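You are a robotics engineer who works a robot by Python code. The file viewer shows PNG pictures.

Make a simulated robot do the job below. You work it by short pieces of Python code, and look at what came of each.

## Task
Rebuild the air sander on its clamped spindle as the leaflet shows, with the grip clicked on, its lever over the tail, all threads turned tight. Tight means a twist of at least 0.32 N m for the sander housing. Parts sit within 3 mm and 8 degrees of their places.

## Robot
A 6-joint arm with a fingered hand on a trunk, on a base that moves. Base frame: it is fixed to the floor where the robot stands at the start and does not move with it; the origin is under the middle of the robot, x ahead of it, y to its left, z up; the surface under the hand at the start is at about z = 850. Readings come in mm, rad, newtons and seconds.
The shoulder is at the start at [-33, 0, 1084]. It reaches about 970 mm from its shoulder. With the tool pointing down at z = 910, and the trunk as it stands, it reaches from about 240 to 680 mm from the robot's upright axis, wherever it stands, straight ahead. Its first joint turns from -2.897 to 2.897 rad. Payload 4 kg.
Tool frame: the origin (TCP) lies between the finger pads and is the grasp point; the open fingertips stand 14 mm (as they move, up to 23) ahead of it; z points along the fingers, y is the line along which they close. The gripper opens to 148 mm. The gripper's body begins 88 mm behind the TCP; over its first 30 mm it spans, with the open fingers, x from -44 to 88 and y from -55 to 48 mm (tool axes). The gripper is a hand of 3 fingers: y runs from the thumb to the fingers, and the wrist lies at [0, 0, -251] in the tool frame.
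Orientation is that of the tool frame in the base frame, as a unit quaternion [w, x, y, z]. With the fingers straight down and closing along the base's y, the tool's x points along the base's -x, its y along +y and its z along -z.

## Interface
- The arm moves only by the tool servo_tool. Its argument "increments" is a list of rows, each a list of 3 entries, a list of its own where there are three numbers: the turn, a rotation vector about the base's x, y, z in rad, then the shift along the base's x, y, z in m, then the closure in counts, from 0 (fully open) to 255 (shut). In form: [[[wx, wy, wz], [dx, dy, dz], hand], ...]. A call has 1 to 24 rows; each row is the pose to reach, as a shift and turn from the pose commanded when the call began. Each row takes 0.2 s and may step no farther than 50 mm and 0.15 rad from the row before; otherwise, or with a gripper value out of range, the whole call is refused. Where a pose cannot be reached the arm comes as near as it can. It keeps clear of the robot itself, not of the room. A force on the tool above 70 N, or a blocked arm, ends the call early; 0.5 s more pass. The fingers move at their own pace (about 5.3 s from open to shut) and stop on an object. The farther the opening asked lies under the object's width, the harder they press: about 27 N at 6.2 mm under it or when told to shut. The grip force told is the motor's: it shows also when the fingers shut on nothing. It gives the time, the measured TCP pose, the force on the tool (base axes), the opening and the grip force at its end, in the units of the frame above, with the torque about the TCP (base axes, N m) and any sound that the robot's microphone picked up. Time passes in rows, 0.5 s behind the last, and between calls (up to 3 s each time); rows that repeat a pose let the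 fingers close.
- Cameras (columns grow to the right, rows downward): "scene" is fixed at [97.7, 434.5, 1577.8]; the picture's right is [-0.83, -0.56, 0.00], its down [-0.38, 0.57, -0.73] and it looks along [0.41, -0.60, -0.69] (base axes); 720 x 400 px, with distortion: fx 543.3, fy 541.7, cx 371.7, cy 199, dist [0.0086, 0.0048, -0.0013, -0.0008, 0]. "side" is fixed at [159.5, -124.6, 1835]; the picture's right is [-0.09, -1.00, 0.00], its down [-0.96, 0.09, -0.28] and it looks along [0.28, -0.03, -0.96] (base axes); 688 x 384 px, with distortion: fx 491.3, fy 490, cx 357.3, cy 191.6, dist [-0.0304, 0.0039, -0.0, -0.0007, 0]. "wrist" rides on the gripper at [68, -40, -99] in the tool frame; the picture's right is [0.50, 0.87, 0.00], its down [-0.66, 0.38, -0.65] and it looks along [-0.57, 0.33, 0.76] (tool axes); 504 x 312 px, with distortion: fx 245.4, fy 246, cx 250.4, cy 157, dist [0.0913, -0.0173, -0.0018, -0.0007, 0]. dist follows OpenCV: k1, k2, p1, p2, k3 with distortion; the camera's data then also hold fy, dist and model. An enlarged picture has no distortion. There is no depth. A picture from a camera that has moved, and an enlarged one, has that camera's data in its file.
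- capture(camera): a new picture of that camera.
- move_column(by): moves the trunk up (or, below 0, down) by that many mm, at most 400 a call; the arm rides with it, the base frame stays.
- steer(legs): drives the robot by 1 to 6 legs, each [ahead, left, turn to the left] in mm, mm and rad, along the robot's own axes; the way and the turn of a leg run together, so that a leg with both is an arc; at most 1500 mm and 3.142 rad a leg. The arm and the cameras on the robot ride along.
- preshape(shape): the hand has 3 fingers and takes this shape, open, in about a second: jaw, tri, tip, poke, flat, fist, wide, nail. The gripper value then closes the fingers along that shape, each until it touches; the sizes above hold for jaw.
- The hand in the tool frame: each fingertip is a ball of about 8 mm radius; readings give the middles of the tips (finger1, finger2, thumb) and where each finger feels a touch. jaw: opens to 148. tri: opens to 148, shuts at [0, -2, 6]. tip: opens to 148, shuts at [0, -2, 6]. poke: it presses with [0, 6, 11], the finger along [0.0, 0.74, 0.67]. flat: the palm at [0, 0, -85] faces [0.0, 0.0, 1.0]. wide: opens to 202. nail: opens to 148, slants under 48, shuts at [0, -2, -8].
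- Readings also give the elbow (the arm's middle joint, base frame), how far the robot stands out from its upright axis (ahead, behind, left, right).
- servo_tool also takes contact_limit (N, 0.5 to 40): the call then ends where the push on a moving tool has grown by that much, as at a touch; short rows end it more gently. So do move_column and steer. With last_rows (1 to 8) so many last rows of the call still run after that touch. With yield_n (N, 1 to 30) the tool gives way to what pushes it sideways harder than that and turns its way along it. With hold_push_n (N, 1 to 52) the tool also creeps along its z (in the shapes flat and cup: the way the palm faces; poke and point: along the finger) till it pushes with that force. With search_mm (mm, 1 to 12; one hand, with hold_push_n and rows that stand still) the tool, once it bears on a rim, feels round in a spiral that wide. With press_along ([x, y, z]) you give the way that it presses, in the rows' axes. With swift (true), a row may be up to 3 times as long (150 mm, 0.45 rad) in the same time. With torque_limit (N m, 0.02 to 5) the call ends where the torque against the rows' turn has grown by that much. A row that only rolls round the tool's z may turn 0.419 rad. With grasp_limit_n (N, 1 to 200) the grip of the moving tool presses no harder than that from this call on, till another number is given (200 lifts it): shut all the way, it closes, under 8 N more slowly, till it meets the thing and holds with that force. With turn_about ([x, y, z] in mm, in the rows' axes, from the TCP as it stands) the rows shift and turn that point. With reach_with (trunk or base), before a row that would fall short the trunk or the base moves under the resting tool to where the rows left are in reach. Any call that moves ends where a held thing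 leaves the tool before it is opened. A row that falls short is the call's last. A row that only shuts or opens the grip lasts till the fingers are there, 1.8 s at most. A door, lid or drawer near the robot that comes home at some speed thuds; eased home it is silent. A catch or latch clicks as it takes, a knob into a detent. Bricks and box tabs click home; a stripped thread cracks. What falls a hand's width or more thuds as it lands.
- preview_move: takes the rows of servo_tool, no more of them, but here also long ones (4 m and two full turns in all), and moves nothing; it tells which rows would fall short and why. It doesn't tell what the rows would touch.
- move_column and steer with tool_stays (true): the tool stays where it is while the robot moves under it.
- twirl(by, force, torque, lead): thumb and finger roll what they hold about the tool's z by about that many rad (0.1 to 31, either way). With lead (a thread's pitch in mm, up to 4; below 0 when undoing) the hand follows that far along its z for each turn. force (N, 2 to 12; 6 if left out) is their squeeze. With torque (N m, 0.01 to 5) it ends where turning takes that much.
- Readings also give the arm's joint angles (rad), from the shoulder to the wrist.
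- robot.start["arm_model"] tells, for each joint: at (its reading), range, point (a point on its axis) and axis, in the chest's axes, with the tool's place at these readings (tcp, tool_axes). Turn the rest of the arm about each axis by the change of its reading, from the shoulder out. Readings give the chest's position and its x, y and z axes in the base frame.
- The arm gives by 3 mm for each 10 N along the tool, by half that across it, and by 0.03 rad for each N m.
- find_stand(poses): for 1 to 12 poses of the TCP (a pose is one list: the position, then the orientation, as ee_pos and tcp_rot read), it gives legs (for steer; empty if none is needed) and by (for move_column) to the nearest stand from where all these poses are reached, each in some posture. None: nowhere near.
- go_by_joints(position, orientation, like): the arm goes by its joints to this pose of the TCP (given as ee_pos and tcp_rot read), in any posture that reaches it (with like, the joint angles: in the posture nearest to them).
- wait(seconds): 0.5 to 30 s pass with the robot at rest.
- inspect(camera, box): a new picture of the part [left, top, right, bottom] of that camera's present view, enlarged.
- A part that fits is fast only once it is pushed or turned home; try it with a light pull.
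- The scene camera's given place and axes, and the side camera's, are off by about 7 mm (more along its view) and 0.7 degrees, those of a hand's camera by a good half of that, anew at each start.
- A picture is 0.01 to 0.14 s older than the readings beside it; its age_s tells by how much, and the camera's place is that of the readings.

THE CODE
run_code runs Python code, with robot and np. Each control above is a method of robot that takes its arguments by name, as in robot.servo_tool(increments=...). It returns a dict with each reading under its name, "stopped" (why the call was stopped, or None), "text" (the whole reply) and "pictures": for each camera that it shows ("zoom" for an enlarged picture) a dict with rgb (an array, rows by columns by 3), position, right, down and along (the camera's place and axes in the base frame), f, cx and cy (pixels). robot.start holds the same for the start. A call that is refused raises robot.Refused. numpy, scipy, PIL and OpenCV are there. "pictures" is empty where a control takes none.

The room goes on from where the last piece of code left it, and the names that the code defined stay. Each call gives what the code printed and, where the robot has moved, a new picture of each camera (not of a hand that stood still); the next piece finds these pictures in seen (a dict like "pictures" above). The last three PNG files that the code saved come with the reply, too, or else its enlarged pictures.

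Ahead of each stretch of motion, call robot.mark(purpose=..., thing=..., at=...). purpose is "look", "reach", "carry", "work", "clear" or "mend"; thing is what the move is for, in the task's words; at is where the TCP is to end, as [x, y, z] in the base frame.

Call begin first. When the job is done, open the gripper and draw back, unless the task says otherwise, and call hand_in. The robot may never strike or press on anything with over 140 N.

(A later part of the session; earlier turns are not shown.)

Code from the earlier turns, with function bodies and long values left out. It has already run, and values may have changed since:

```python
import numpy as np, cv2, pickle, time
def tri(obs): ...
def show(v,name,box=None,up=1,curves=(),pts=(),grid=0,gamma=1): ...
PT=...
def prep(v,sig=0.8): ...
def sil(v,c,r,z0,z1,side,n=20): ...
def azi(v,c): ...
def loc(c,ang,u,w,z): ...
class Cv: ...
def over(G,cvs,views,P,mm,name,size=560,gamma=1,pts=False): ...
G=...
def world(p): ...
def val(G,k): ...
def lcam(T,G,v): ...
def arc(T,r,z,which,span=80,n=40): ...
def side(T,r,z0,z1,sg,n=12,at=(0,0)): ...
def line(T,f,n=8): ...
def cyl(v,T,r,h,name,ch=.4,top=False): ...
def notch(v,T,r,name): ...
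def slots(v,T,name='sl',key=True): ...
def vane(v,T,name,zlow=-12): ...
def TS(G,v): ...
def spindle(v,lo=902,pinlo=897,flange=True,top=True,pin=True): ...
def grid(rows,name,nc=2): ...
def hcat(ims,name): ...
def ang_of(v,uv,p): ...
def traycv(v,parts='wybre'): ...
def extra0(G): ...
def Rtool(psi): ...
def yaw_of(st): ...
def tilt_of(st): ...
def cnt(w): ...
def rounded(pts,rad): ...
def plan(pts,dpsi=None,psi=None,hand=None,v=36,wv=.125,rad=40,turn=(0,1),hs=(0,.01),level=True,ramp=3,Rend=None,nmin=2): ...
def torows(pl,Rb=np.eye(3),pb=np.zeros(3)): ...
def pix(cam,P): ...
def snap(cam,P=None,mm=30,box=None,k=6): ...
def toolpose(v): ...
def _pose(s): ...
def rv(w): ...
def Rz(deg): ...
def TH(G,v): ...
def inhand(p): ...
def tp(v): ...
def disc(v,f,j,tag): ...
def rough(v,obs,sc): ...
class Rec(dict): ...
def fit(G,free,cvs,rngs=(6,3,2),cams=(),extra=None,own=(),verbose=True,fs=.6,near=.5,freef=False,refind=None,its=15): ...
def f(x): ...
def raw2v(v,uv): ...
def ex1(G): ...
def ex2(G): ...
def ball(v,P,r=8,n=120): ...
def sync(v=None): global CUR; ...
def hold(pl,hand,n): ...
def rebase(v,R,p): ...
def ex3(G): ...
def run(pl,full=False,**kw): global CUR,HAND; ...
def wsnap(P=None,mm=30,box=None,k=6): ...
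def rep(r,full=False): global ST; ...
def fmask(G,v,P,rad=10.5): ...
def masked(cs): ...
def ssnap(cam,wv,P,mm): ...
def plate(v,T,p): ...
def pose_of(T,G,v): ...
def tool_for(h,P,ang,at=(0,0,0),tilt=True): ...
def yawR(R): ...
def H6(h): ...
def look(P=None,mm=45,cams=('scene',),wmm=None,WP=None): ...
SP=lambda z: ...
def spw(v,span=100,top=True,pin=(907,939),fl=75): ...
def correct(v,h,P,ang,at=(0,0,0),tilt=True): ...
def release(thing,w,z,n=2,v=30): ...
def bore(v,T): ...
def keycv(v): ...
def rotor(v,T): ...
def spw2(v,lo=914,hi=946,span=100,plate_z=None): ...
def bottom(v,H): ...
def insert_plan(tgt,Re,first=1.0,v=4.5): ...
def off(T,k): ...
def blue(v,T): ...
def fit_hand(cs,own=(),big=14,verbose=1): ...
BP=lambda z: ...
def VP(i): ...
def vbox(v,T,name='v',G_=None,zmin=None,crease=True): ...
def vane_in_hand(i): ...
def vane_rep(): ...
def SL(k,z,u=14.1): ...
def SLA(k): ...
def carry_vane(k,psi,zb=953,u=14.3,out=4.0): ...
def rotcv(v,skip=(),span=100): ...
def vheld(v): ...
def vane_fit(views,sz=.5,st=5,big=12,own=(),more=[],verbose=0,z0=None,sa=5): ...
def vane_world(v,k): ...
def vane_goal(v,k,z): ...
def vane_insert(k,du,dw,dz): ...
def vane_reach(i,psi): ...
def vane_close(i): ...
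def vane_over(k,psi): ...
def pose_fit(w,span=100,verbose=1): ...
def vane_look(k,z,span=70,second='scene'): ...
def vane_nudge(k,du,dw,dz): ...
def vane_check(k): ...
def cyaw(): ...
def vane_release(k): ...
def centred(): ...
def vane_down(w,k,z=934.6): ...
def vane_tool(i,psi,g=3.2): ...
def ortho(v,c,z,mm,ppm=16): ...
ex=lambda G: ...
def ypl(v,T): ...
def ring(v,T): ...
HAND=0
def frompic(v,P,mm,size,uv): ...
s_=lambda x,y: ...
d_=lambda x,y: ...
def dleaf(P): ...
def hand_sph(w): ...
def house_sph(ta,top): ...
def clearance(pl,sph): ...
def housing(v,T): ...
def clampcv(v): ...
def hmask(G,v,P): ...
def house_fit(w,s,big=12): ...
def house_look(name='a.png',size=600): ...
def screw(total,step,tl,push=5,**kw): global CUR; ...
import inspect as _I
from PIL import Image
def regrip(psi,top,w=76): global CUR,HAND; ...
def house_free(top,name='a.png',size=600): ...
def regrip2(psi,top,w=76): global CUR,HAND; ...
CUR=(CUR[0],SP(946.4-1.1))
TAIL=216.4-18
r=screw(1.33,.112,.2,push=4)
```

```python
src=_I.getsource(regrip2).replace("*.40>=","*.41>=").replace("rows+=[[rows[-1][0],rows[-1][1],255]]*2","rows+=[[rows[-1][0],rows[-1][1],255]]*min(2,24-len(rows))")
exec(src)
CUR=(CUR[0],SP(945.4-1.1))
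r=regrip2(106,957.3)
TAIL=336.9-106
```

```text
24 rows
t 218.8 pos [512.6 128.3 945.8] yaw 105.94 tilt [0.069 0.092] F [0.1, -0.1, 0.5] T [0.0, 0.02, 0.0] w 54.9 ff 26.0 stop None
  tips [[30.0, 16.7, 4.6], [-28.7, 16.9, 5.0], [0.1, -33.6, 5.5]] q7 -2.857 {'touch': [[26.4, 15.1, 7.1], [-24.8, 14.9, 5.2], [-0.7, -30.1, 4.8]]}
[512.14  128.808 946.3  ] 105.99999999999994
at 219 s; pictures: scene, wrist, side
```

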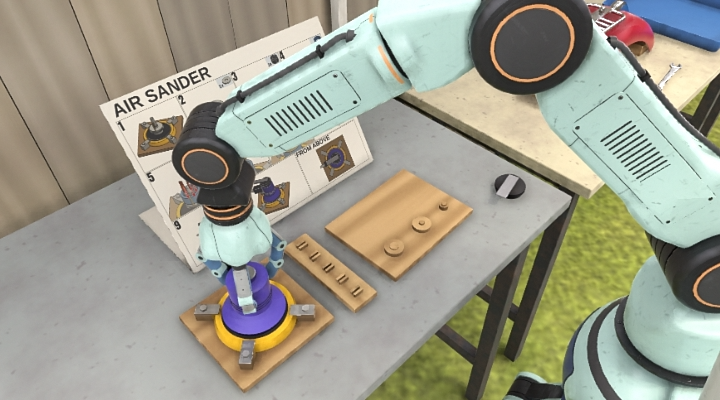

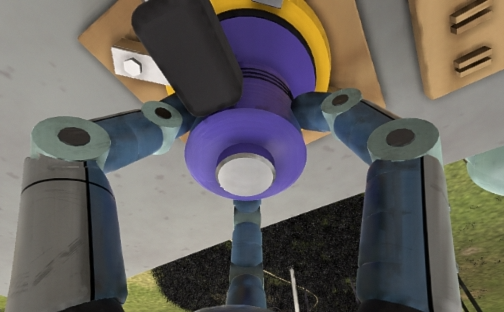

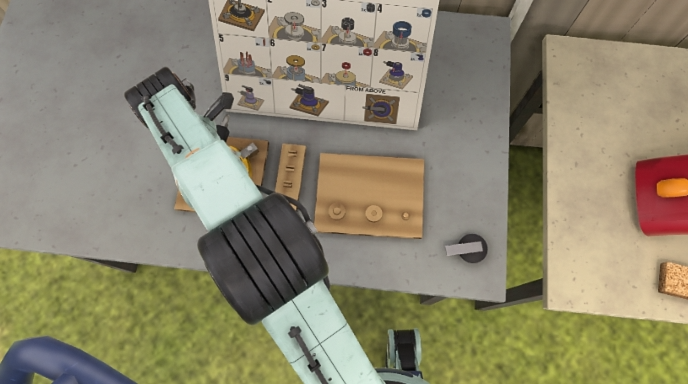

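```python
for tot,st in ((2.0,.11),(2.0,.11),(.95,.055)):
    r=screw(tot,st,.18,push=4); print('tail',(yaw_of(r)+TAIL)%360)
    if r['stopped'] or r['wrist_torque'][2]>.16: break
print(r['text'])
```

```text
t 223.0 pos [512.8 129.1 944. ] yaw -8.26 tilt [-0.008 -0.114] F [-0.4, -0.1, 2.3] T [0.0, -0.01, 0.09] w 54.9 ff 25.9 stop None
  tips [[30.0, 16.7, 4.6], [-28.7, 16.9, 5.0], [0.1, -33.6, 5.5]] q7 -0.855 {'touch': [[26.0, 14.5, 4.5], [-25.4, 14.7, 4.9], [1.1, -29.7, 4.0]]}
  cmd [512.14  128.808 944.   ] -8.591559026164703
tail 222.63891451658927
t 227.2 pos [512.5 129.  943.6] yaw -123.03 tilt [-0.256 -0.009] F [0.7, -0.3, 3.0] T [0.02, -0.01, 0.07] w 54.9 ff 26.4 stop None
  tips [[30.0, 16.7, 4.6], [-28.7, 16.9, 5.0], [0.1, -33.6, 5.5]] q7 1.148 {'touch': [[25.9, 14.7, 5.2], [-24.9, 15.4, 4.6], [-0.2, -30.0, 4.7]]}
  cmd [512.14  128.808 943.6  ] -123.18311805232938
tail 107.87374529367109
t 229.0 pos [512.3 128.7 943.6] yaw -135.84 tilt [-0.149  0.063] F [0.5, -0.1, 0.3] T [0.04, 0.04, 0.17] w 54.9 ff 26.0 stop stopped in row 5: the torque grew by the amount asked; the commanded pose is now the measured one
  tips [[30.0, 16.7, 4.6], [-28.8, 18.1, 5.1], [0.1, -33.6, 5.5]] q7 1.37 {'touch': [[26.6, 14.0, 4.7], [-24.7, 15.3, 4.8], [-0.3, -30.3, 5.1]], 'stopped in row 5': 'the torque grew by the amount asked; the commanded pose is now the measured one'}
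  cmd [512.14  128.808 943.6  ] -136.0010622258135
tail 95.05580112018694
time: 229.0
ee_pos: [512.3, 128.7, 943.6]
tcp_rot: [0.001, 0.927, 0.376, -0.001]
force: [0.5, -0.1, 0.3]
wrist_torque: [0.04, 0.04, 0.17]
grip_width: 54.9
finger_force: 26.0
shape: jaw
fingertips: [[30.0, 16.7, 4.6], [-28.8, 18.1, 5.1], [0.1, -33.6, 5.5]]
touch: [[26.6, 14.0, 4.7], [-24.7, 15.3, 4.8], [-0.3, -30.3, 5.1]]
joint angles: [-0.522, 0.555, 0.0, 1.433, -0.098, 1.016, 1.37]
elbow: [248.0, -35.2, 1346.9]
joints allow a turn about the tool's z of: [1.571, -4.363]
trunk travel left (down, up): [-236.0, 80.0]
robot x, y, heading: [34.0, -152.3, 0.0]
stands out: [549.0, 298.0, 385.0, 260.0]
chest position: [-28.2, -151.5, 1089.5]
chest axes: [[0.9867, 0.0, -0.1627], [0.0, 1.0, 0.0], [0.1627, 0.0, 0.9867]]
stopped in row 5: the torque grew by the amount asked; the commanded pose is now the measured one
at 229 s; pictures: scene, wrist, side
```

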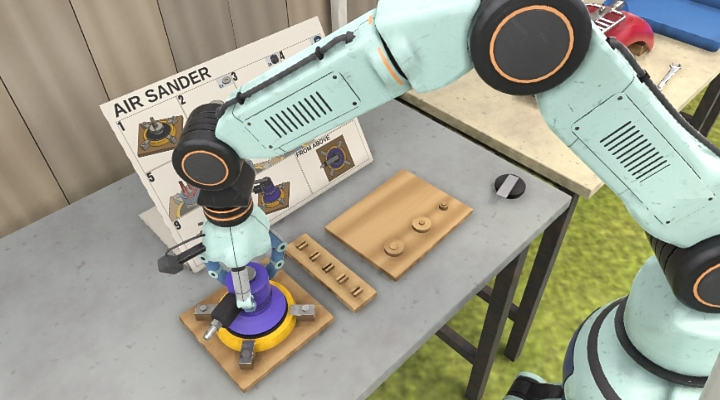

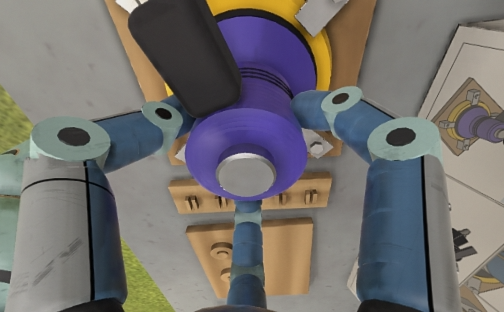

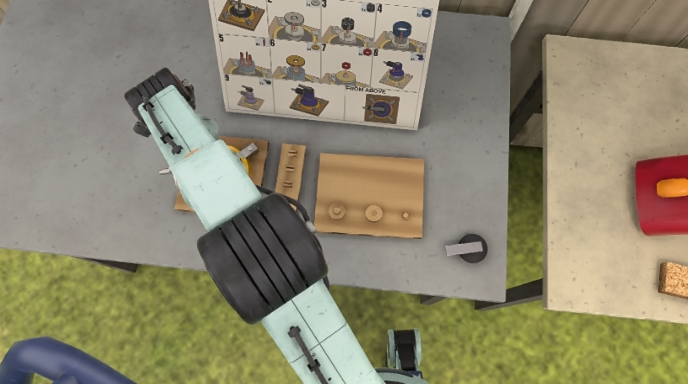

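```python
sA=snap('scene',[SP(960),SP(890)],115); wA=wsnap(box=[100,0,420,240])
r=screw(.30,.02,.27,push=4); print('tail',(yaw_of(r)+TAIL)%360); print(r['text'])
sB=snap('scene',[SP(960),SP(890)],115); wB=wsnap(box=[100,0,420,240])
hcat([ortho(v,SP(0),943.2,110,3) for v in (sA,sB)],'a.png')
```

```text
t 233.1 pos [512.1 128.1 945.1] yaw -144.14 tilt [ 0.253 -0.038] F [0.0, 0.7, 0.6] T [0.04, 0.01, 0.4] w 54.9 ff 25.9 stop stopped in row 9: the torque grew by the amount asked; the commanded pose is now the measured one
  tips [[30.1, 16.3, 4.8], [-29.3, 16.6, 4.4], [0.2, -34.9, 5.2]] q7 1.506 {'touch': [[26.0, 14.2, 4.9], [-24.7, 13.7, 3.9], [-0.3, -29.5, 5.2]], 'stopped in row 9': 'the torque grew by the amount asked; the commanded pose is now the measured one'}
  cmd [512.14  128.808 945.1  ] -144.30130992182615
tail 86.75555342417431
time: 233.1
ee_pos: [512.1, 128.1, 945.1]
tcp_rot: [-0.002, 0.952, 0.308, 0.001]
force: [0.0, 0.7, 0.6]
wrist_torque: [0.04, 0.01, 0.4]
grip_width: 54.9
finger_force: 25.9
shape: jaw
fingertips: [[30.1, 16.3, 4.8], [-29.3, 16.6, 4.4], [0.2, -34.9, 5.2]]
touch: [[26.0, 14.2, 4.9], [-24.7, 13.7, 3.9], [-0.3, -29.5, 5.2]]
joint angles: [-0.52, 0.552, 0.0, 1.438, -0.091, 1.007, 1.506]
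elbow: [246.3, -40.2, 1345.2]
joints allow a turn about the tool's z of: [1.396, -4.538]
trunk travel left (down, up): [-236.0, 80.0]
robot x, y, heading: [34.0, -152.3, 0.0]
stands out: [550.0, 298.0, 379.0, 260.0]
chest position: [-28.2, -151.6, 1089.5]
chest axes: [[0.9867, 0.0, -0.1627], [0.0, 1.0, 0.0], [0.1627, 0.0, 0.9867]]
stopped in row 9: the torque grew by the amount asked; the commanded pose is now the measured one
at 233 s; pictures: scene, wrist, side, a.png
```

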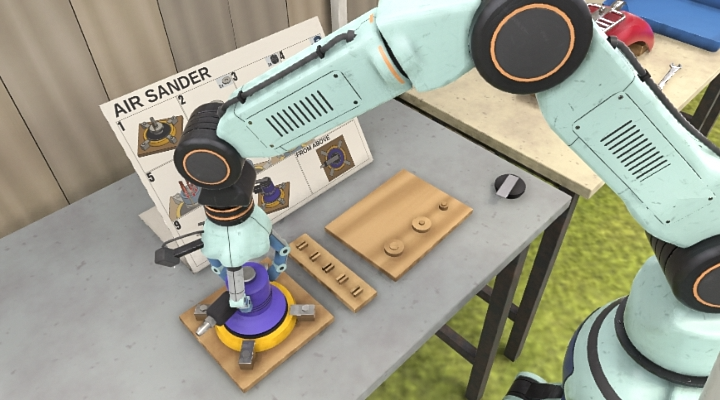

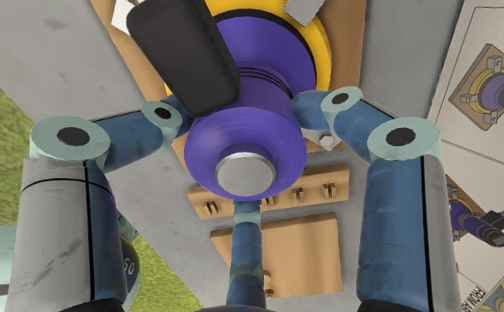

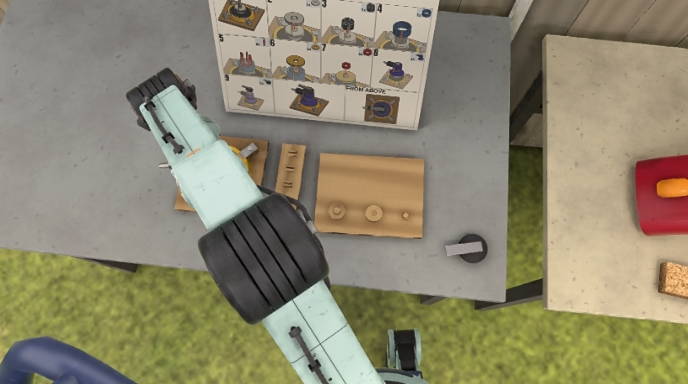

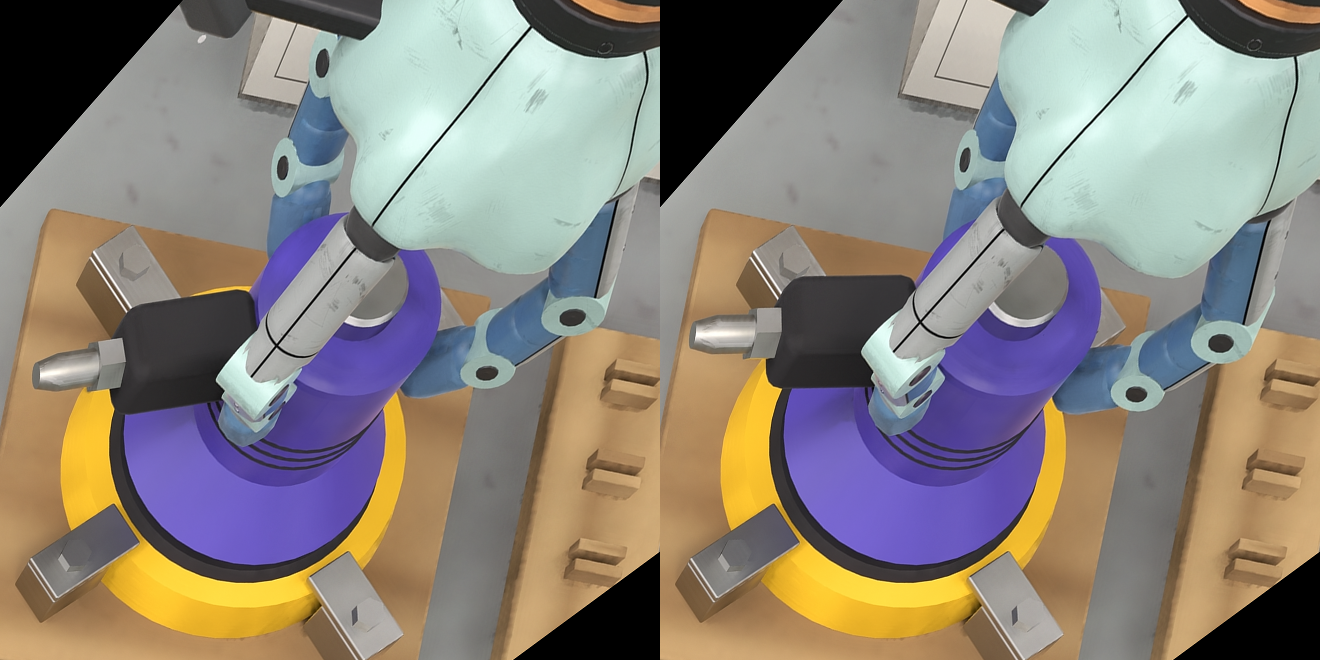

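```python
Pt=SP(943.2)+Rz(90)@[88,0,0]
a=snap('scene',Pt,30); b=snap('side',Pt,30)
hcat([ortho(v,Pt,943.2,25,12) for v in (a,b)],'a.png')
G.update(hx=0,hy=0,hz=11.8,ha=TAIL,htx=0,hty=0); w,s=house_look('b.png')
```

```text
hx=-0.72(0.02) hy=-0.64(0.02) hz=12.16(0.03) htx=0.23(0.03) hty=-0.07(0.02)
 own [ 4.217  0.481 -0.01  -0.144 -0.911 -1.1  ] tool [ 511.995  127.898  944.    -144.302    0.242    0.028]
topF/wr:40:0.3/0.4 topN/wr:40:-0.1/0.3 postT/wr:30:-0.4/0.4 skirt/wr:32:-0.2/0.3 hs/wr:2:-0.6/0.6 hs/wr:4:0.6/0.8 topF/sc:30:-0.2/0.3 topN/sc:32:0.1/0.3 skirt/sc:52:-0.3/0.3 hs/sc:7:0.1/0.1 hs/sc:9:-0.1/0.5 blk/wr:48:0.2/0.3
  housing [  0.068  -0.02  956.161  86.598   0.014  -0.055] neck [  0.118  -0.007 904.161]
at 233 s; pictures: a.png, b.png
```

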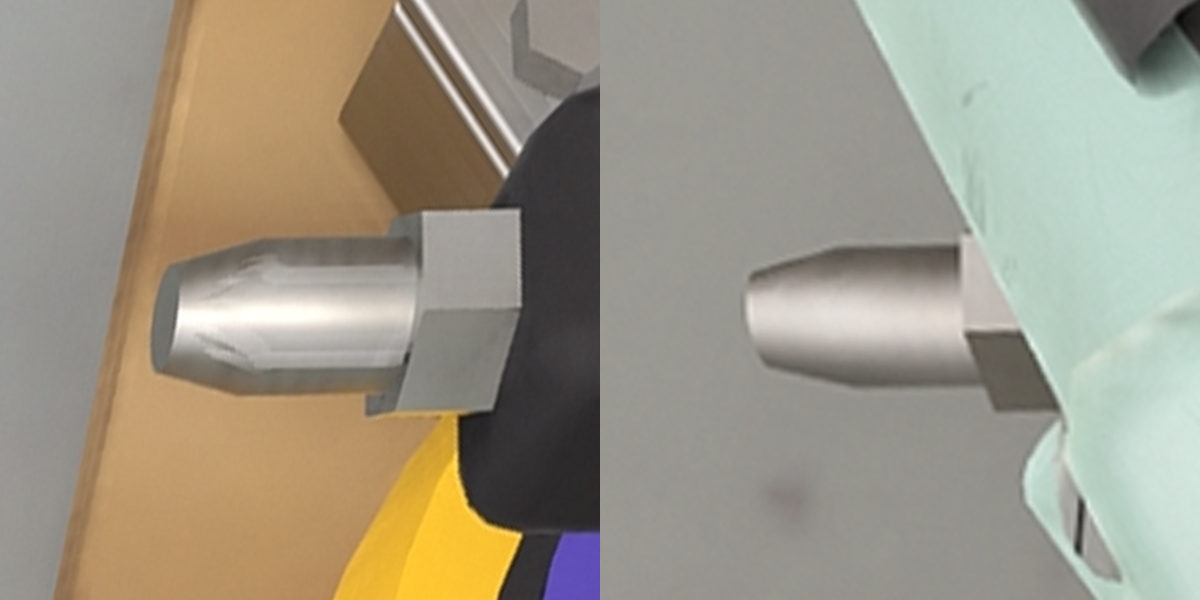

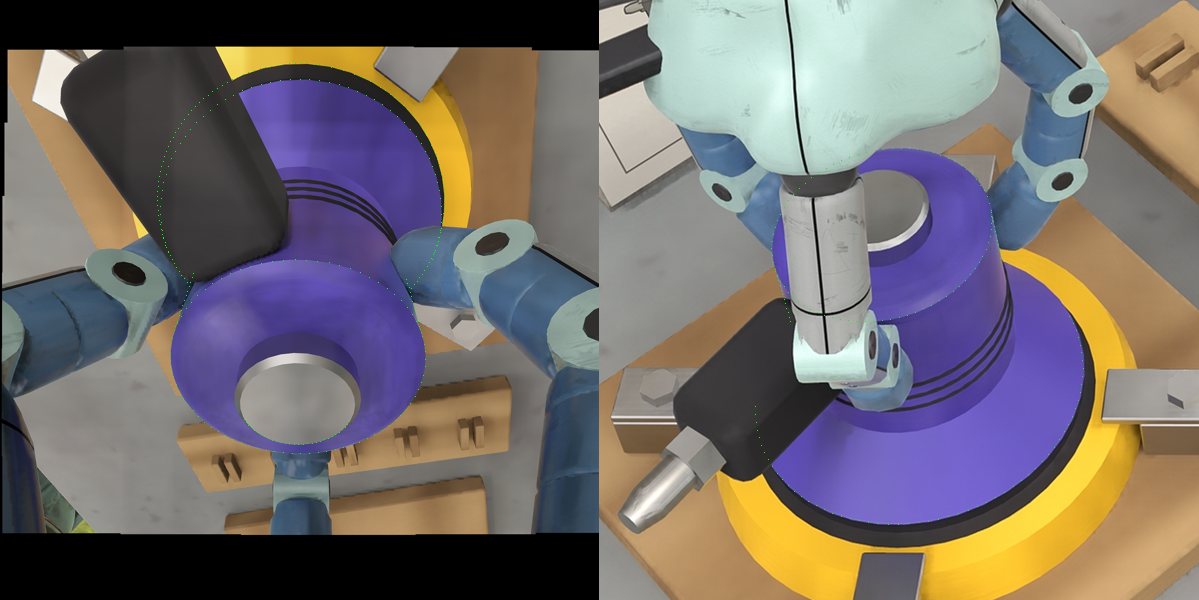

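```python
r=screw(.112,.016,.24,push=4); print('tail',(yaw_of(r)+TAIL+4)%360); print(r['text'])
Pt=SP(943.2)+Rz(85)@[88,0,0]
a=snap('scene',Pt,30); b=snap('side',Pt,30)
hcat([ortho(v,Pt,943.2,25,12) for v in (a,b)],'a.png')
```

```text
t 235.8 pos [512.  128.2 944.8] yaw -150.09 tilt [ 0.31  -0.273] F [0.7, 0.2, 4.6] T [0.01, 0.06, 0.6] w 54.9 ff 25.6 stop None
  tips [[30.1, 16.3, 4.8], [-29.3, 16.6, 4.4], [0.2, -34.9, 5.2]] q7 1.611 {'touch': [[25.5, 14.1, 5.2], [-24.9, 15.0, 5.5], [0.1, -30.3, 5.0]]}
  cmd [512.14  128.808 944.8  ] -150.71843722729136
tail 84.80667622025433
time: 235.8
ee_pos: [512.0, 128.2, 944.8]
tcp_rot: [-0.002, 0.966, 0.258, 0.003]
force: [0.7, 0.2, 4.6]
wrist_torque: [0.01, 0.06, 0.6]
grip_width: 54.9
finger_force: 25.6
shape: jaw
fingertips: [[30.1, 16.3, 4.8], [-29.3, 16.6, 4.4], [0.2, -34.9, 5.2]]
touch: [[25.5, 14.1, 5.2], [-24.9, 15.0, 5.5], [0.1, -30.3, 5.0]]
joint angles: [-0.52, 0.553, 0.0, 1.44, -0.093, 1.004, 1.611]
elbow: [243.6, -35.5, 1346.4]
joints allow a turn about the tool's z of: [1.396, -4.538]
trunk travel left (down, up): [-236.0, 80.0]
robot x, y, heading: [34.0, -152.3, 0.0]
stands out: [549.0, 299.0, 374.0, 260.0]
chest position: [-28.5, -151.7, 1089.5]
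chest axes: [[0.9867, 0.0, -0.1624], [0.0, 1.0, 0.0002], [0.1624, -0.0002, 0.9867]]
at 236 s; pictures: scene, wrist, side, a.png
```

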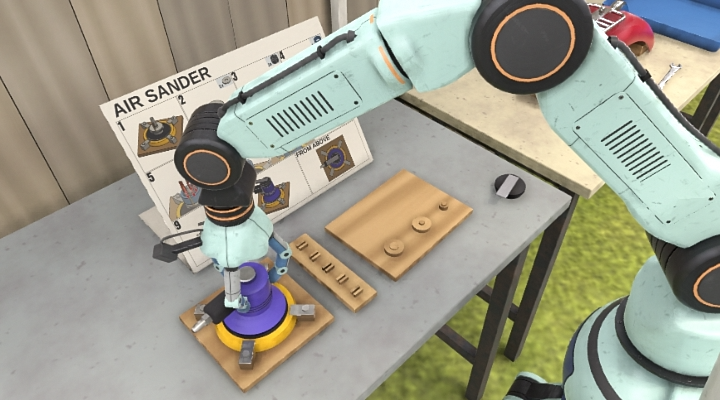

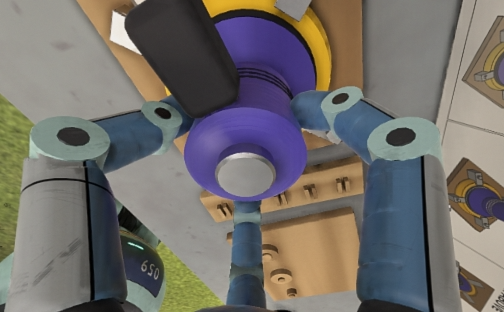

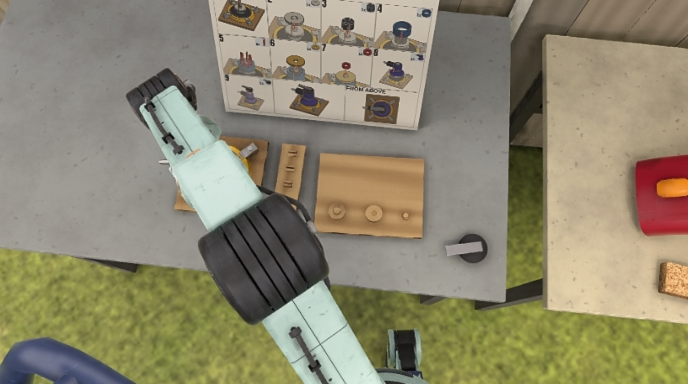

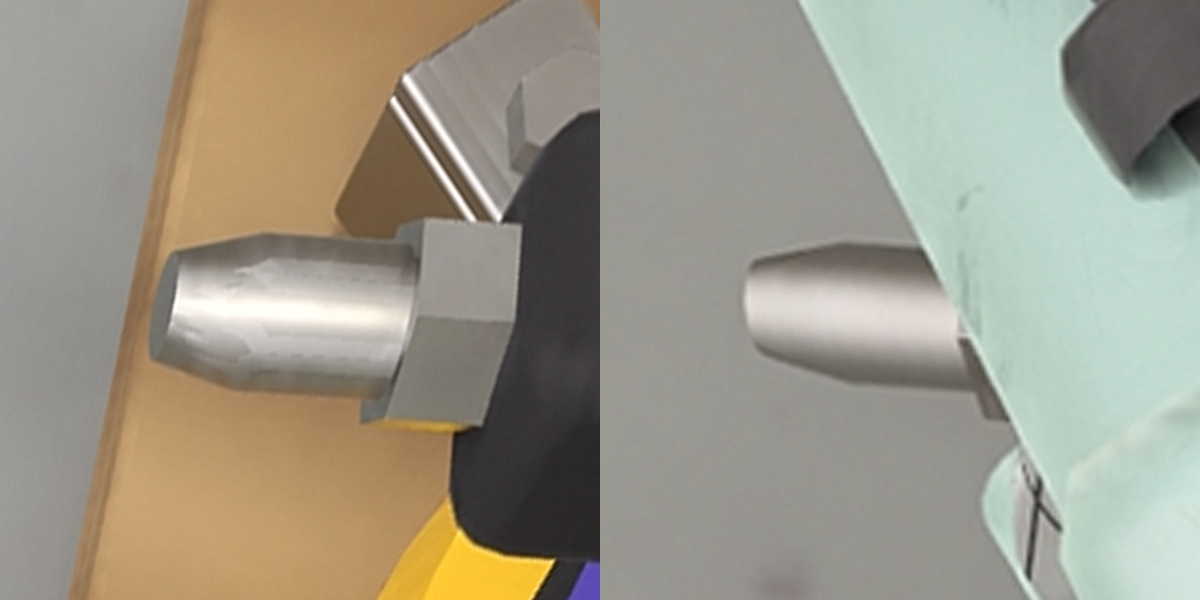

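```python
Pg=np.array([312,-360,866.])
gs=snap('scene',Pg,60); gd=snap('side',Pg,60)
over(G,[],[gs,gd],Pg,52,'a.png',size=700,gamma=.6)
for k in ('l1','l2','l3','l4'): print(k,tri(PT[k]))
lf=snap('side',box=[222,72,420,130]); Image.fromarray(lf.rgb).save('tmp.jpg'); print(lf.rgb.shape)
show(lf,'b.png',box=[222*6,72*6,420*6,130*6],up=1.3)
```

```text
l1 (array([ 313.242, -312.331,  877.88 ]), [0.2897849076727801, 0.2897849076727574])
l2 (array([ 294.376, -313.069,  876.885]), [0.24032109523794806, 0.2403210952380508])
l3 (array([ 316.361, -384.809,  874.306]), [0.04590423305952668, 0.04590423305945936])
l4 (array([ 297.245, -384.597,  876.108]), [0.18114109044161827, 0.18114109044154034])
(383, 1182, 3)
at 236 s; pictures: a.png, b.png
```

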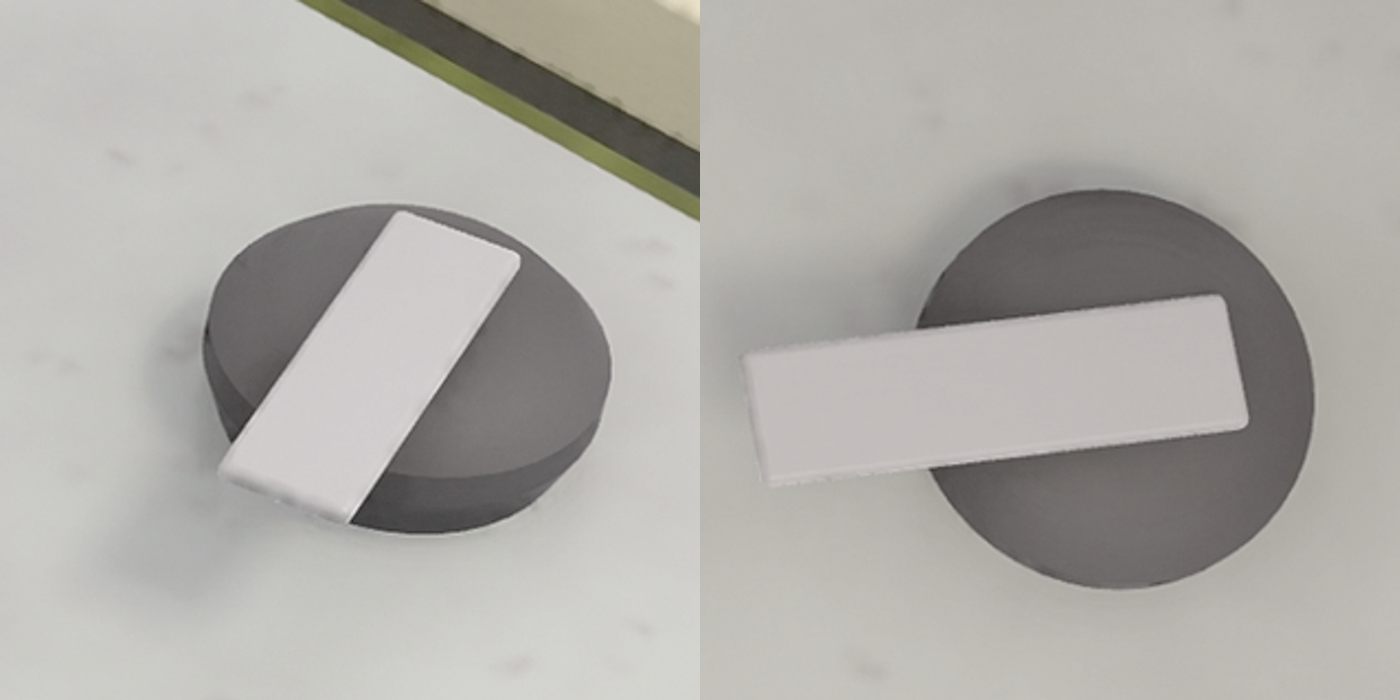

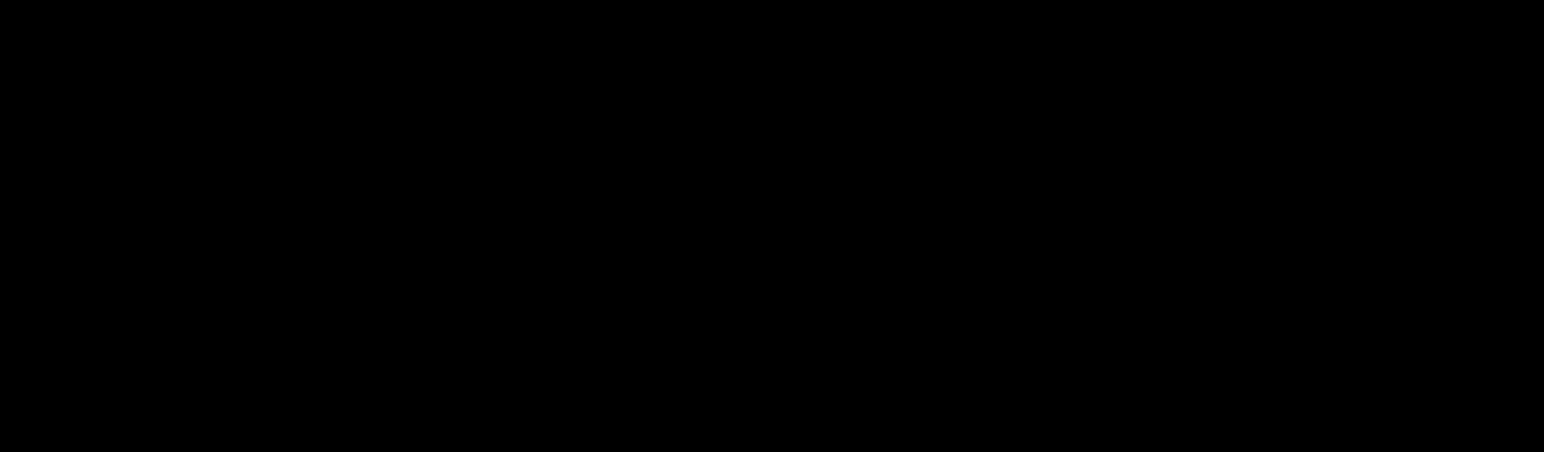

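```python
Image.fromarray(lf.rgb).resize((1536,498),Image.BICUBIC).save('b.png')
# grip frame: origin = centre of its bottom, x along the lever
G.update(Kx=306,Ky=-364,Kz=850,Ka=92,kr0=28,kr1=30,kz1=13,kr2=29.5,kz2=18,lw=9.7,l0=-21,l1=52,lz0=26,lz1=27)
def gripc(v,T,lever=True):
    o=[Cv(v,arc(T,'kr0',0,'near',60),name='bot'),Cv(v,arc(T,'kr2','kz2','far',70),name='far'),Cv(v,arc(T,'kr2','kz2','near',75),name='edge',thr=1.)]
    def lm(G,v,P):
        R,t=T(G,v); c=(v.pose()[1]-t)@R; L=(P-t)@R; Q=L+(c-L)*((G['lz0']-1-L[:,2])/(c[2]-L[:,2]))[:,None]
        ok=~((abs(Q[:,1])<G['lw']+2.5)&(Q[:,0]>G['l0']-2)&(Q[:,0]<G['l1']+3))
        return ok&fmask(G,v,P) if (v.cam=='wrist' or hasattr(v,'wv')) else ok
    for c in o: c.mask=lm
    if lever:
        R,t,c=lcam(T,G,v)
        def pt(G,u,s,dz=0): return np.array([G['l0']+u*(G['l1']-G['l0']),s*G['lw'],G['lz0']+u*(G['lz1']-G['lz0'])-1.])
        L=[Cv(v,line(T,lambda G,s=s:(pt(G,.04,s),pt(G,.96,s))[::s],30),name='lev') for s in (1,-1)]
        L+=[Cv(v,line(T,lambda G,u=u,s=s:(pt(G,u,-.8*s),pt(G,u,.8*s)),8),name='end') for u,s in ((0,1),(1,-1))]
        o+=masked(L) if (v.cam=='wrist' or hasattr(v,'wv')) else L
    return o
TK=world('K'); cs=gripc(gs,TK)+[c for c in gripc(gd,TK) if c.name!='edge']
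fit(G,['Kx','Ky','Ka'],cs,rngs=(14,8),fs=1,verbose=1)
g0=dict(G); fr=['Kx','Ky','Kz','Ka','kr0','kr2','kz2','lw','l0','l1','lz0','lz1']
fit(G,fr,cs,rngs=(8,5,3),fs=1,verbose=2,extra=lambda G:[(G[k]-g0[k])/3 for k in fr])
over(G,cs,[gs,gd],Pg,52,'a.png',size=700,gamma=.6)
print({k:round(v,1) for k,v in G.items() if 'z' in k and 840<v<870})
```

```text
Kx=305.83(0.05) Ky=-365.02(0.09) Ka=91.44(0.11)
Kx=306.21(0.05) Ky=-368.55(0.12) Kz=851.56(0.21) Ka=92.05(0.10) kr0=27.56(0.15) kr2=29.62(0.05) kz2=13.35(0.24) lw=10.13(0.03) l0=-16.32(0.18) l1=56.20(0.20) lz0=23.57(0.30) lz1=28.32(0.31)
bot/sc:21:0.2/0.6 far/sc:31:0.2/0.5 edge/sc:25:-0.0/0.1 lev/sc:30:0.3/0.3 lev/sc:30:-0.1/0.2 end/sc:8:0.3/0.3 end/sc:8:-0.1/0.1 bot/si:23:-0.1/0.4 far/si:40:-0.1/0.2 lev/si:30:-0.3/0.3 lev/si:30:0.1/0.1 end/si:8:-0.2/0.2 end/si:8:0.0/0.3
{'tz': 861.5, 'Kz': 851.6}
at 236 s; pictures: b.png, a.png
```

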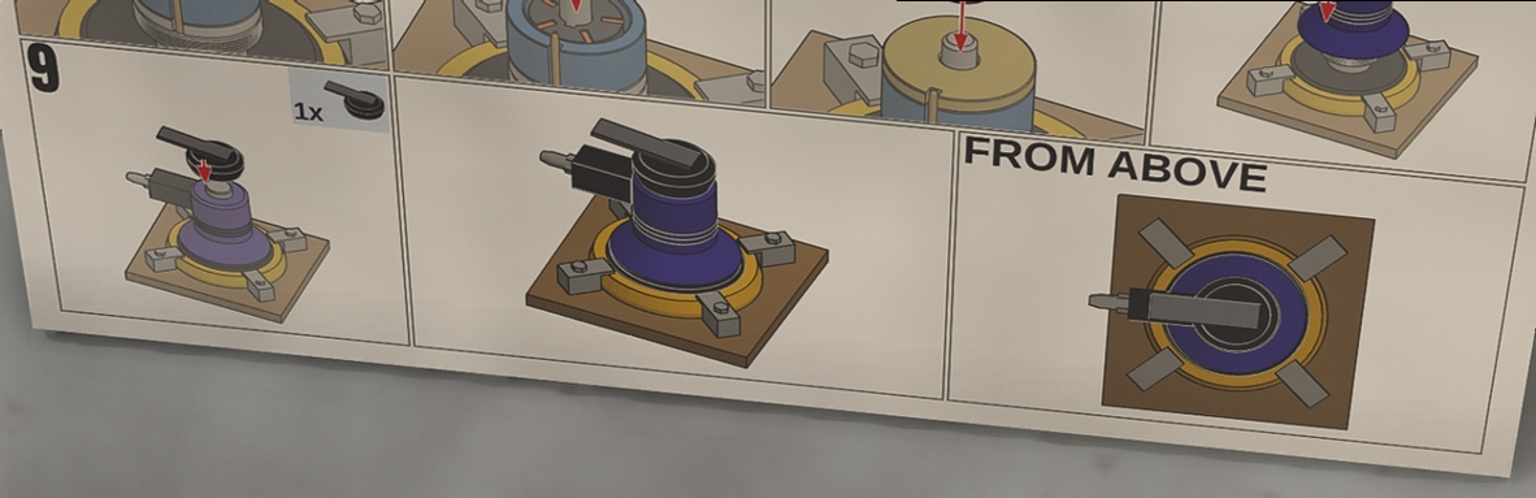

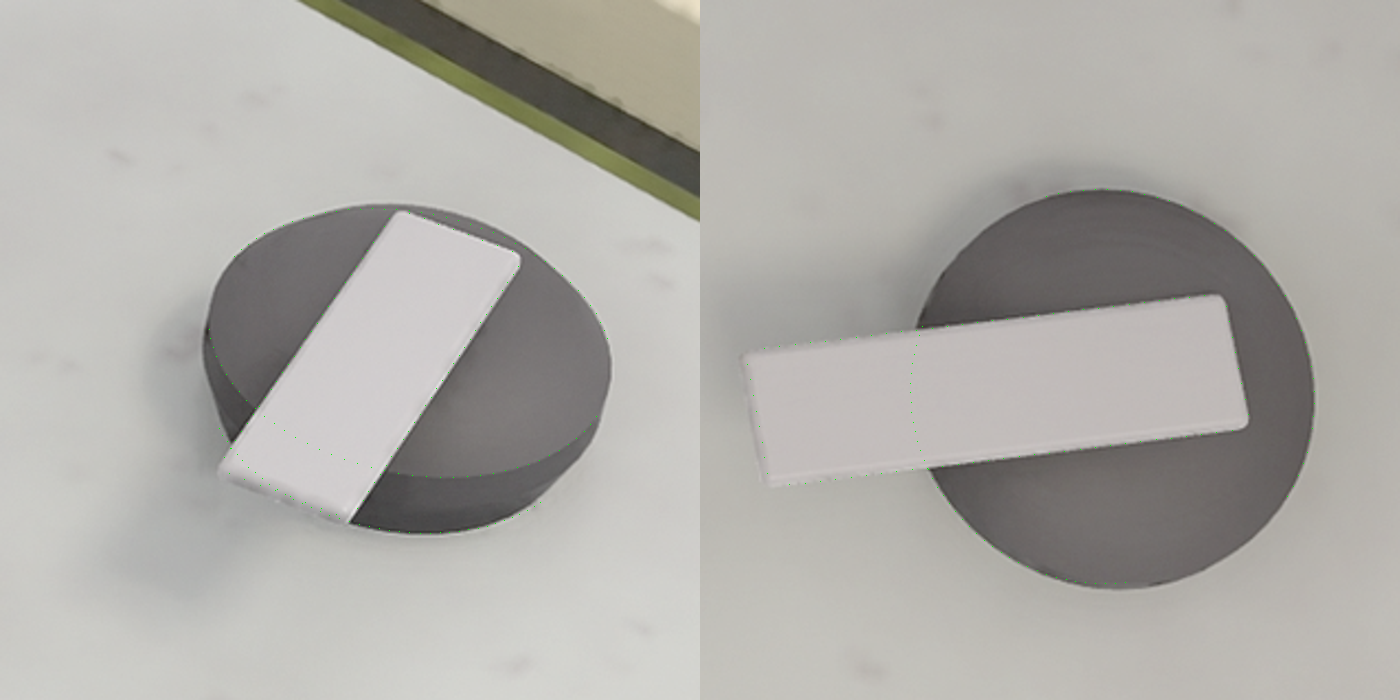

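```python
CUR=(CUR[0],np.array([512.0,127.9,942.7]))
K=np.array([G['Kx'],G['Ky'],0]); tgt=K+[0,0,910]
pl=hold([],cnt(82),1)+plan([[512,127.9,1010],K+[0,0,975],tgt],psi=-138,hand=cnt(82),v=40,rad=28,turn=(.15,.85),hs=(-1,0))
print(len(pl),clearance(pl,hand_sph(82)).min()); print(np.array([CUR[1]+p for R,p,h in pl[:7]]))
print(robot.preview_move(increments=torows(pl))['text'][:300])
robot.mark(purpose='reach',thing='grip',at=(K+[0,0,866]).tolist())
r=run(pl)
```

```text
21 116.0
[[ 512.     127.9    942.7  ]
 [ 512.     127.9    950.254]
 [ 512.     127.9    970.399]
 [ 509.63   122.183 1001.683]
 [ 495.838   88.91  1007.251]
 [ 481.406   54.092 1004.797]
 [ 466.973   19.274 1002.342]]
every row is in reach
fingertips at the last pose, as now bent (base frame): [[340.0, -361.0, 905.0], [296.0, -400.0, 905.0], [283.0, -342.0, 905.0]]
t 241.6 pos [ 307.9 -368.7  909.7] yaw -138.31 tilt [0.107 0.041] F [-1.2, -0.4, -0.6] T [0.04, -0.03, 0.04] w 81.7 ff 0.0 stop None
  tips [[41.6, 23.6, 6.0], [-43.2, 23.5, 4.6], [0.6, -48.6, 5.8]] q7 0.059 {}
  cmd [ 306.213 -368.554  910.   ] -138.00 read-cmd [ 1.687 -0.146 -0.3  ]
at 242 s; pictures: scene, wrist, side
```

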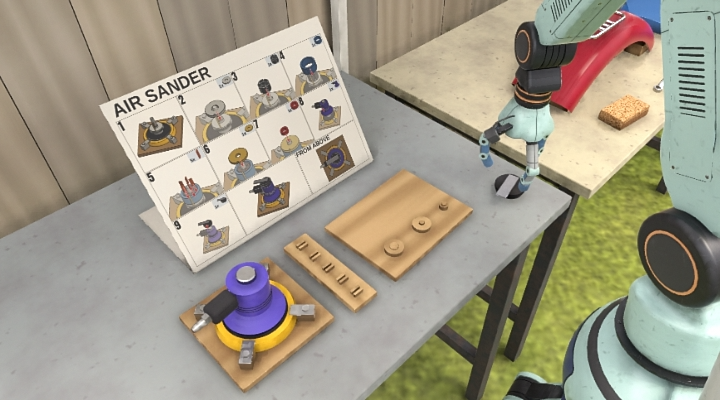

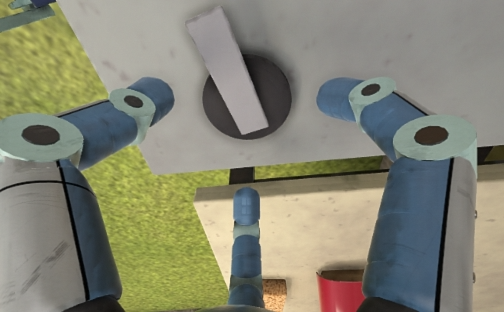

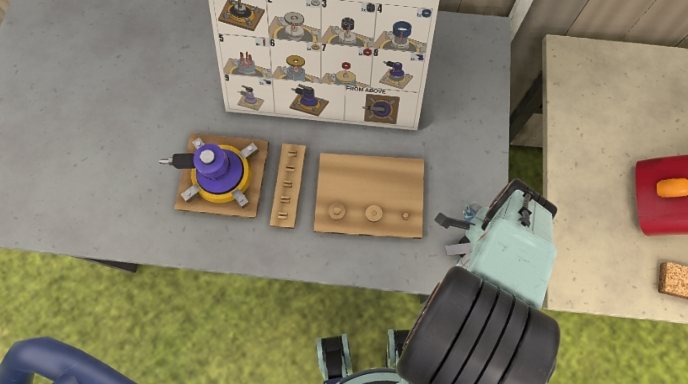

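```python
w=wsnap(box=[160,0,330,170]); w.sig=np.array([.002,.002,.005,1.5,1.5,.7])
cw=gripc(w,TK); fit(G,[],cw,own=[w],rngs=(16,8,4),fs=1,verbose=2)
g0=dict(G); fit(G,fr,cs+cw,own=[w],rngs=(5,3),fs=1,verbose=2,extra=lambda G:[(G[k]-g0[k])/3 for k in fr])
over(G,cw,[w],Pg,48,'a.png',size=900,gamma=.6); wg=w
hs_=snap('scene',SP(930),125); hd_=snap('side',SP(930),125)
Pt=SP(943.2)+Rz(85.8)@[88,0,0]
hcat([ortho(v,Pt,943.2,25,12) for v in (hs_,hd_)],'b.png')
over(G,[],[hs_,hd_],SP(962),40,'c.png',size=600)
```

```text
own [  1.341   0.11  -13.515  -0.382  -0.821   0.596] tool [ 305.831 -369.375  910.596 -138.774    0.077    0.006]
bot/wr:19:1.5/3.0 far/wr:40:-0.0/0.1 edge/wr:19:0.4/0.7 lev/wr:29:-0.0/0.2 lev/wr:30:0.2/0.3 end/wr:8:-0.5/0.5 end/wr:7:0.3/0.3
Kx=306.23(0.04) Ky=-368.53(0.08) Kz=851.55(0.19) Ka=92.15(0.08) kr0=27.45(0.09) kr2=29.64(0.03) kz2=13.36(0.21) lw=10.14(0.02) l0=-16.40(0.12) l1=56.39(0.09) lz0=23.33(0.25) lz1=28.60(0.25)
 own [  0.084   0.409 -10.068  -0.31   -0.629   0.717] tool [ 305.903 -369.183  910.717 -138.577    0.005    0.023]
bot/sc:21:-0.0/0.6 far/sc:33:0.3/0.5 edge/sc:25:0.1/0.1 lev/sc:30:0.3/0.3 lev/sc:30:-0.1/0.2 end/sc:8:0.8/0.8 end/sc:8:0.0/0.0 bot/si:22:-0.5/0.5 far/si:40:-0.1/0.1 lev/si:30:-0.3/0.3 lev/si:30:0.1/0.1 end/si:8:-0.2/0.2 end/si:8:-0.3/0.4 bot/wr:15:0.3/1.8 far/wr:40:0.0/0.1 edge/wr:21:-0.1/0.3 lev/wr:29:-0.0/0.1 lev/wr:30:0.1/0.2 end/wr:8:-0.1/0.2 end/wr:7:-0.0/0.1
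at 242 s; pictures: a.png, b.png, c.png
```

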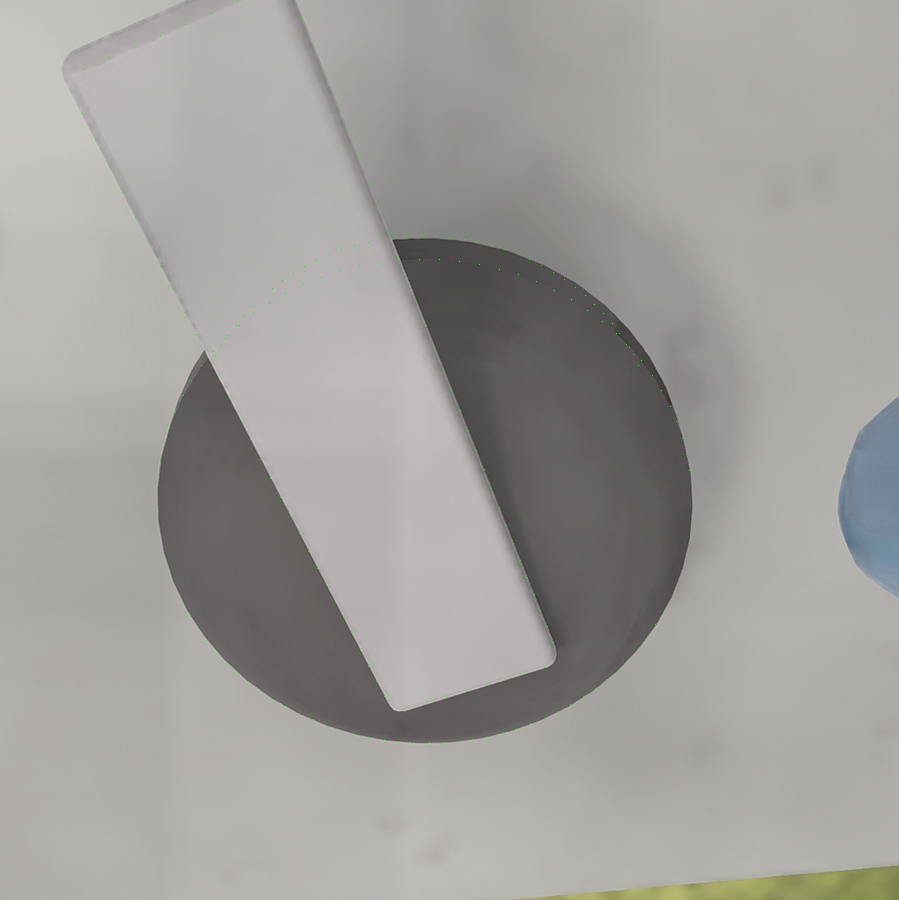

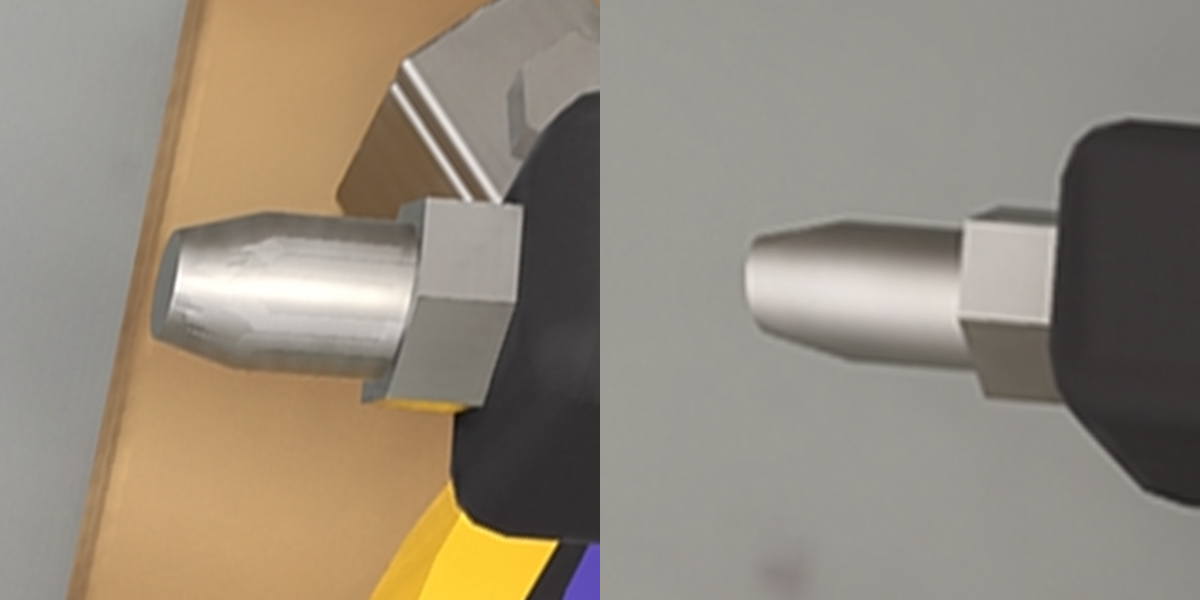

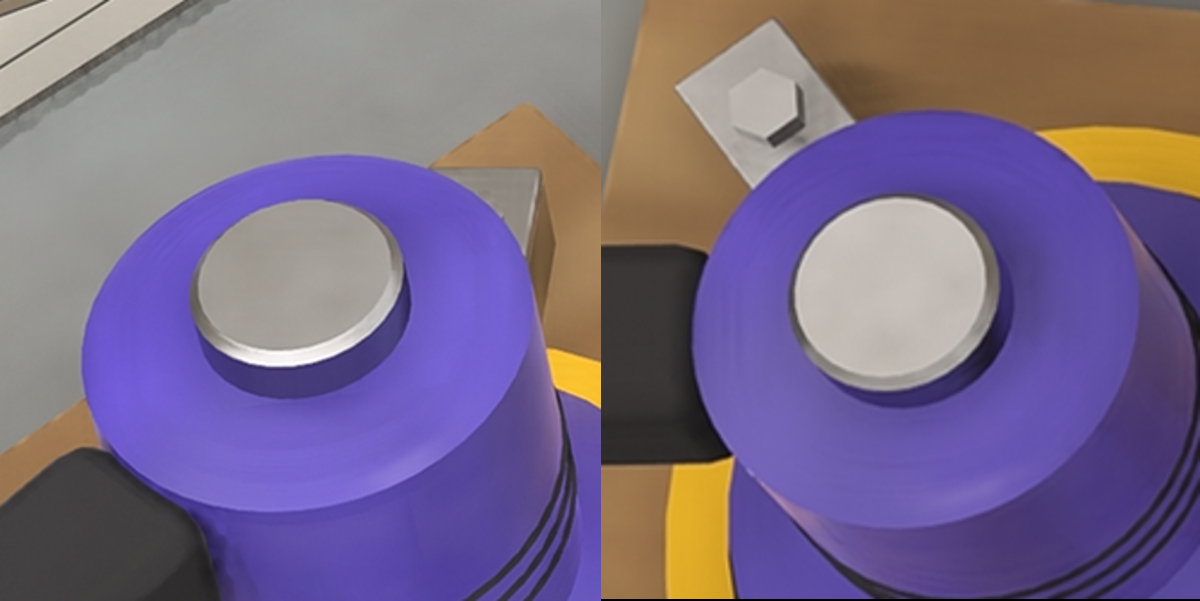

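```python
TA=85.35
CUR=toolpose(wg)
tgt=np.array([G['Kx'],G['Ky'],866.2]); robot.mark(purpose='reach',thing='grip',at=tgt.tolist())
pl=plan([tgt],v=16,ramp=2.5,hand=cnt(72),hs=(.2,.9))
r=run(hold(pl,255,2),grasp_limit_n=26)
w=wsnap(box=[110,0,400,230])
R,t=TK(G,None); Rt,pt=TH(G,w); q=Rt.T@(t-pt); G.update(hx=q[0],hy=q[1],hz=q[2],ha=G['Ka']-cyaw(),htx=0,hty=0); print(q,G['ha'])
cw=[c for c in gripc(w,inhand('h')) if c.name!='bot']; fit_hand(cw,verbose=2)
over(G,cw,[w],Pg,48,'a.png',size=900,gamma=.6)
```

```text
t 244.7 pos [ 306.  -368.1  864.1] yaw -138.31 tilt [0.107 0.041] F [-0.1, 0.9, -0.4] T [-0.02, 0.04, -0.03] w 51.7 ff 26.1 stop None
  tips [[30.3, 18.0, 6.0], [-29.9, 18.6, 6.2], [-0.5, -32.1, 4.9]] q7 0.028 {'mean force': [-0.12, -0.08, 0.44], 'touch': [[25.6, 15.2, 6.2], [-25.7, 16.1, 5.6], [0.2, -26.4, 6.0]]}
  cmd [ 306.231 -368.534  866.2  ] -138.58 read-cmd [-0.231  0.434 -2.1  ]
[  0.      0.    -14.647] 230.72767822510855
hx=-1.74(0.08) hy=0.81(0.04) hz=-12.75(0.07) ha=231.68(0.05) htx=0.36(0.06) hty=0.19(0.10)
far/wr:25:-0.0/0.7 edge/wr:2:0.5/1.1 lev/wr:30:-0.0/0.5 lev/wr:29:-0.1/0.3 end/wr:8:0.0/0.5
at 245 s; pictures: scene, wrist, side, a.png
```

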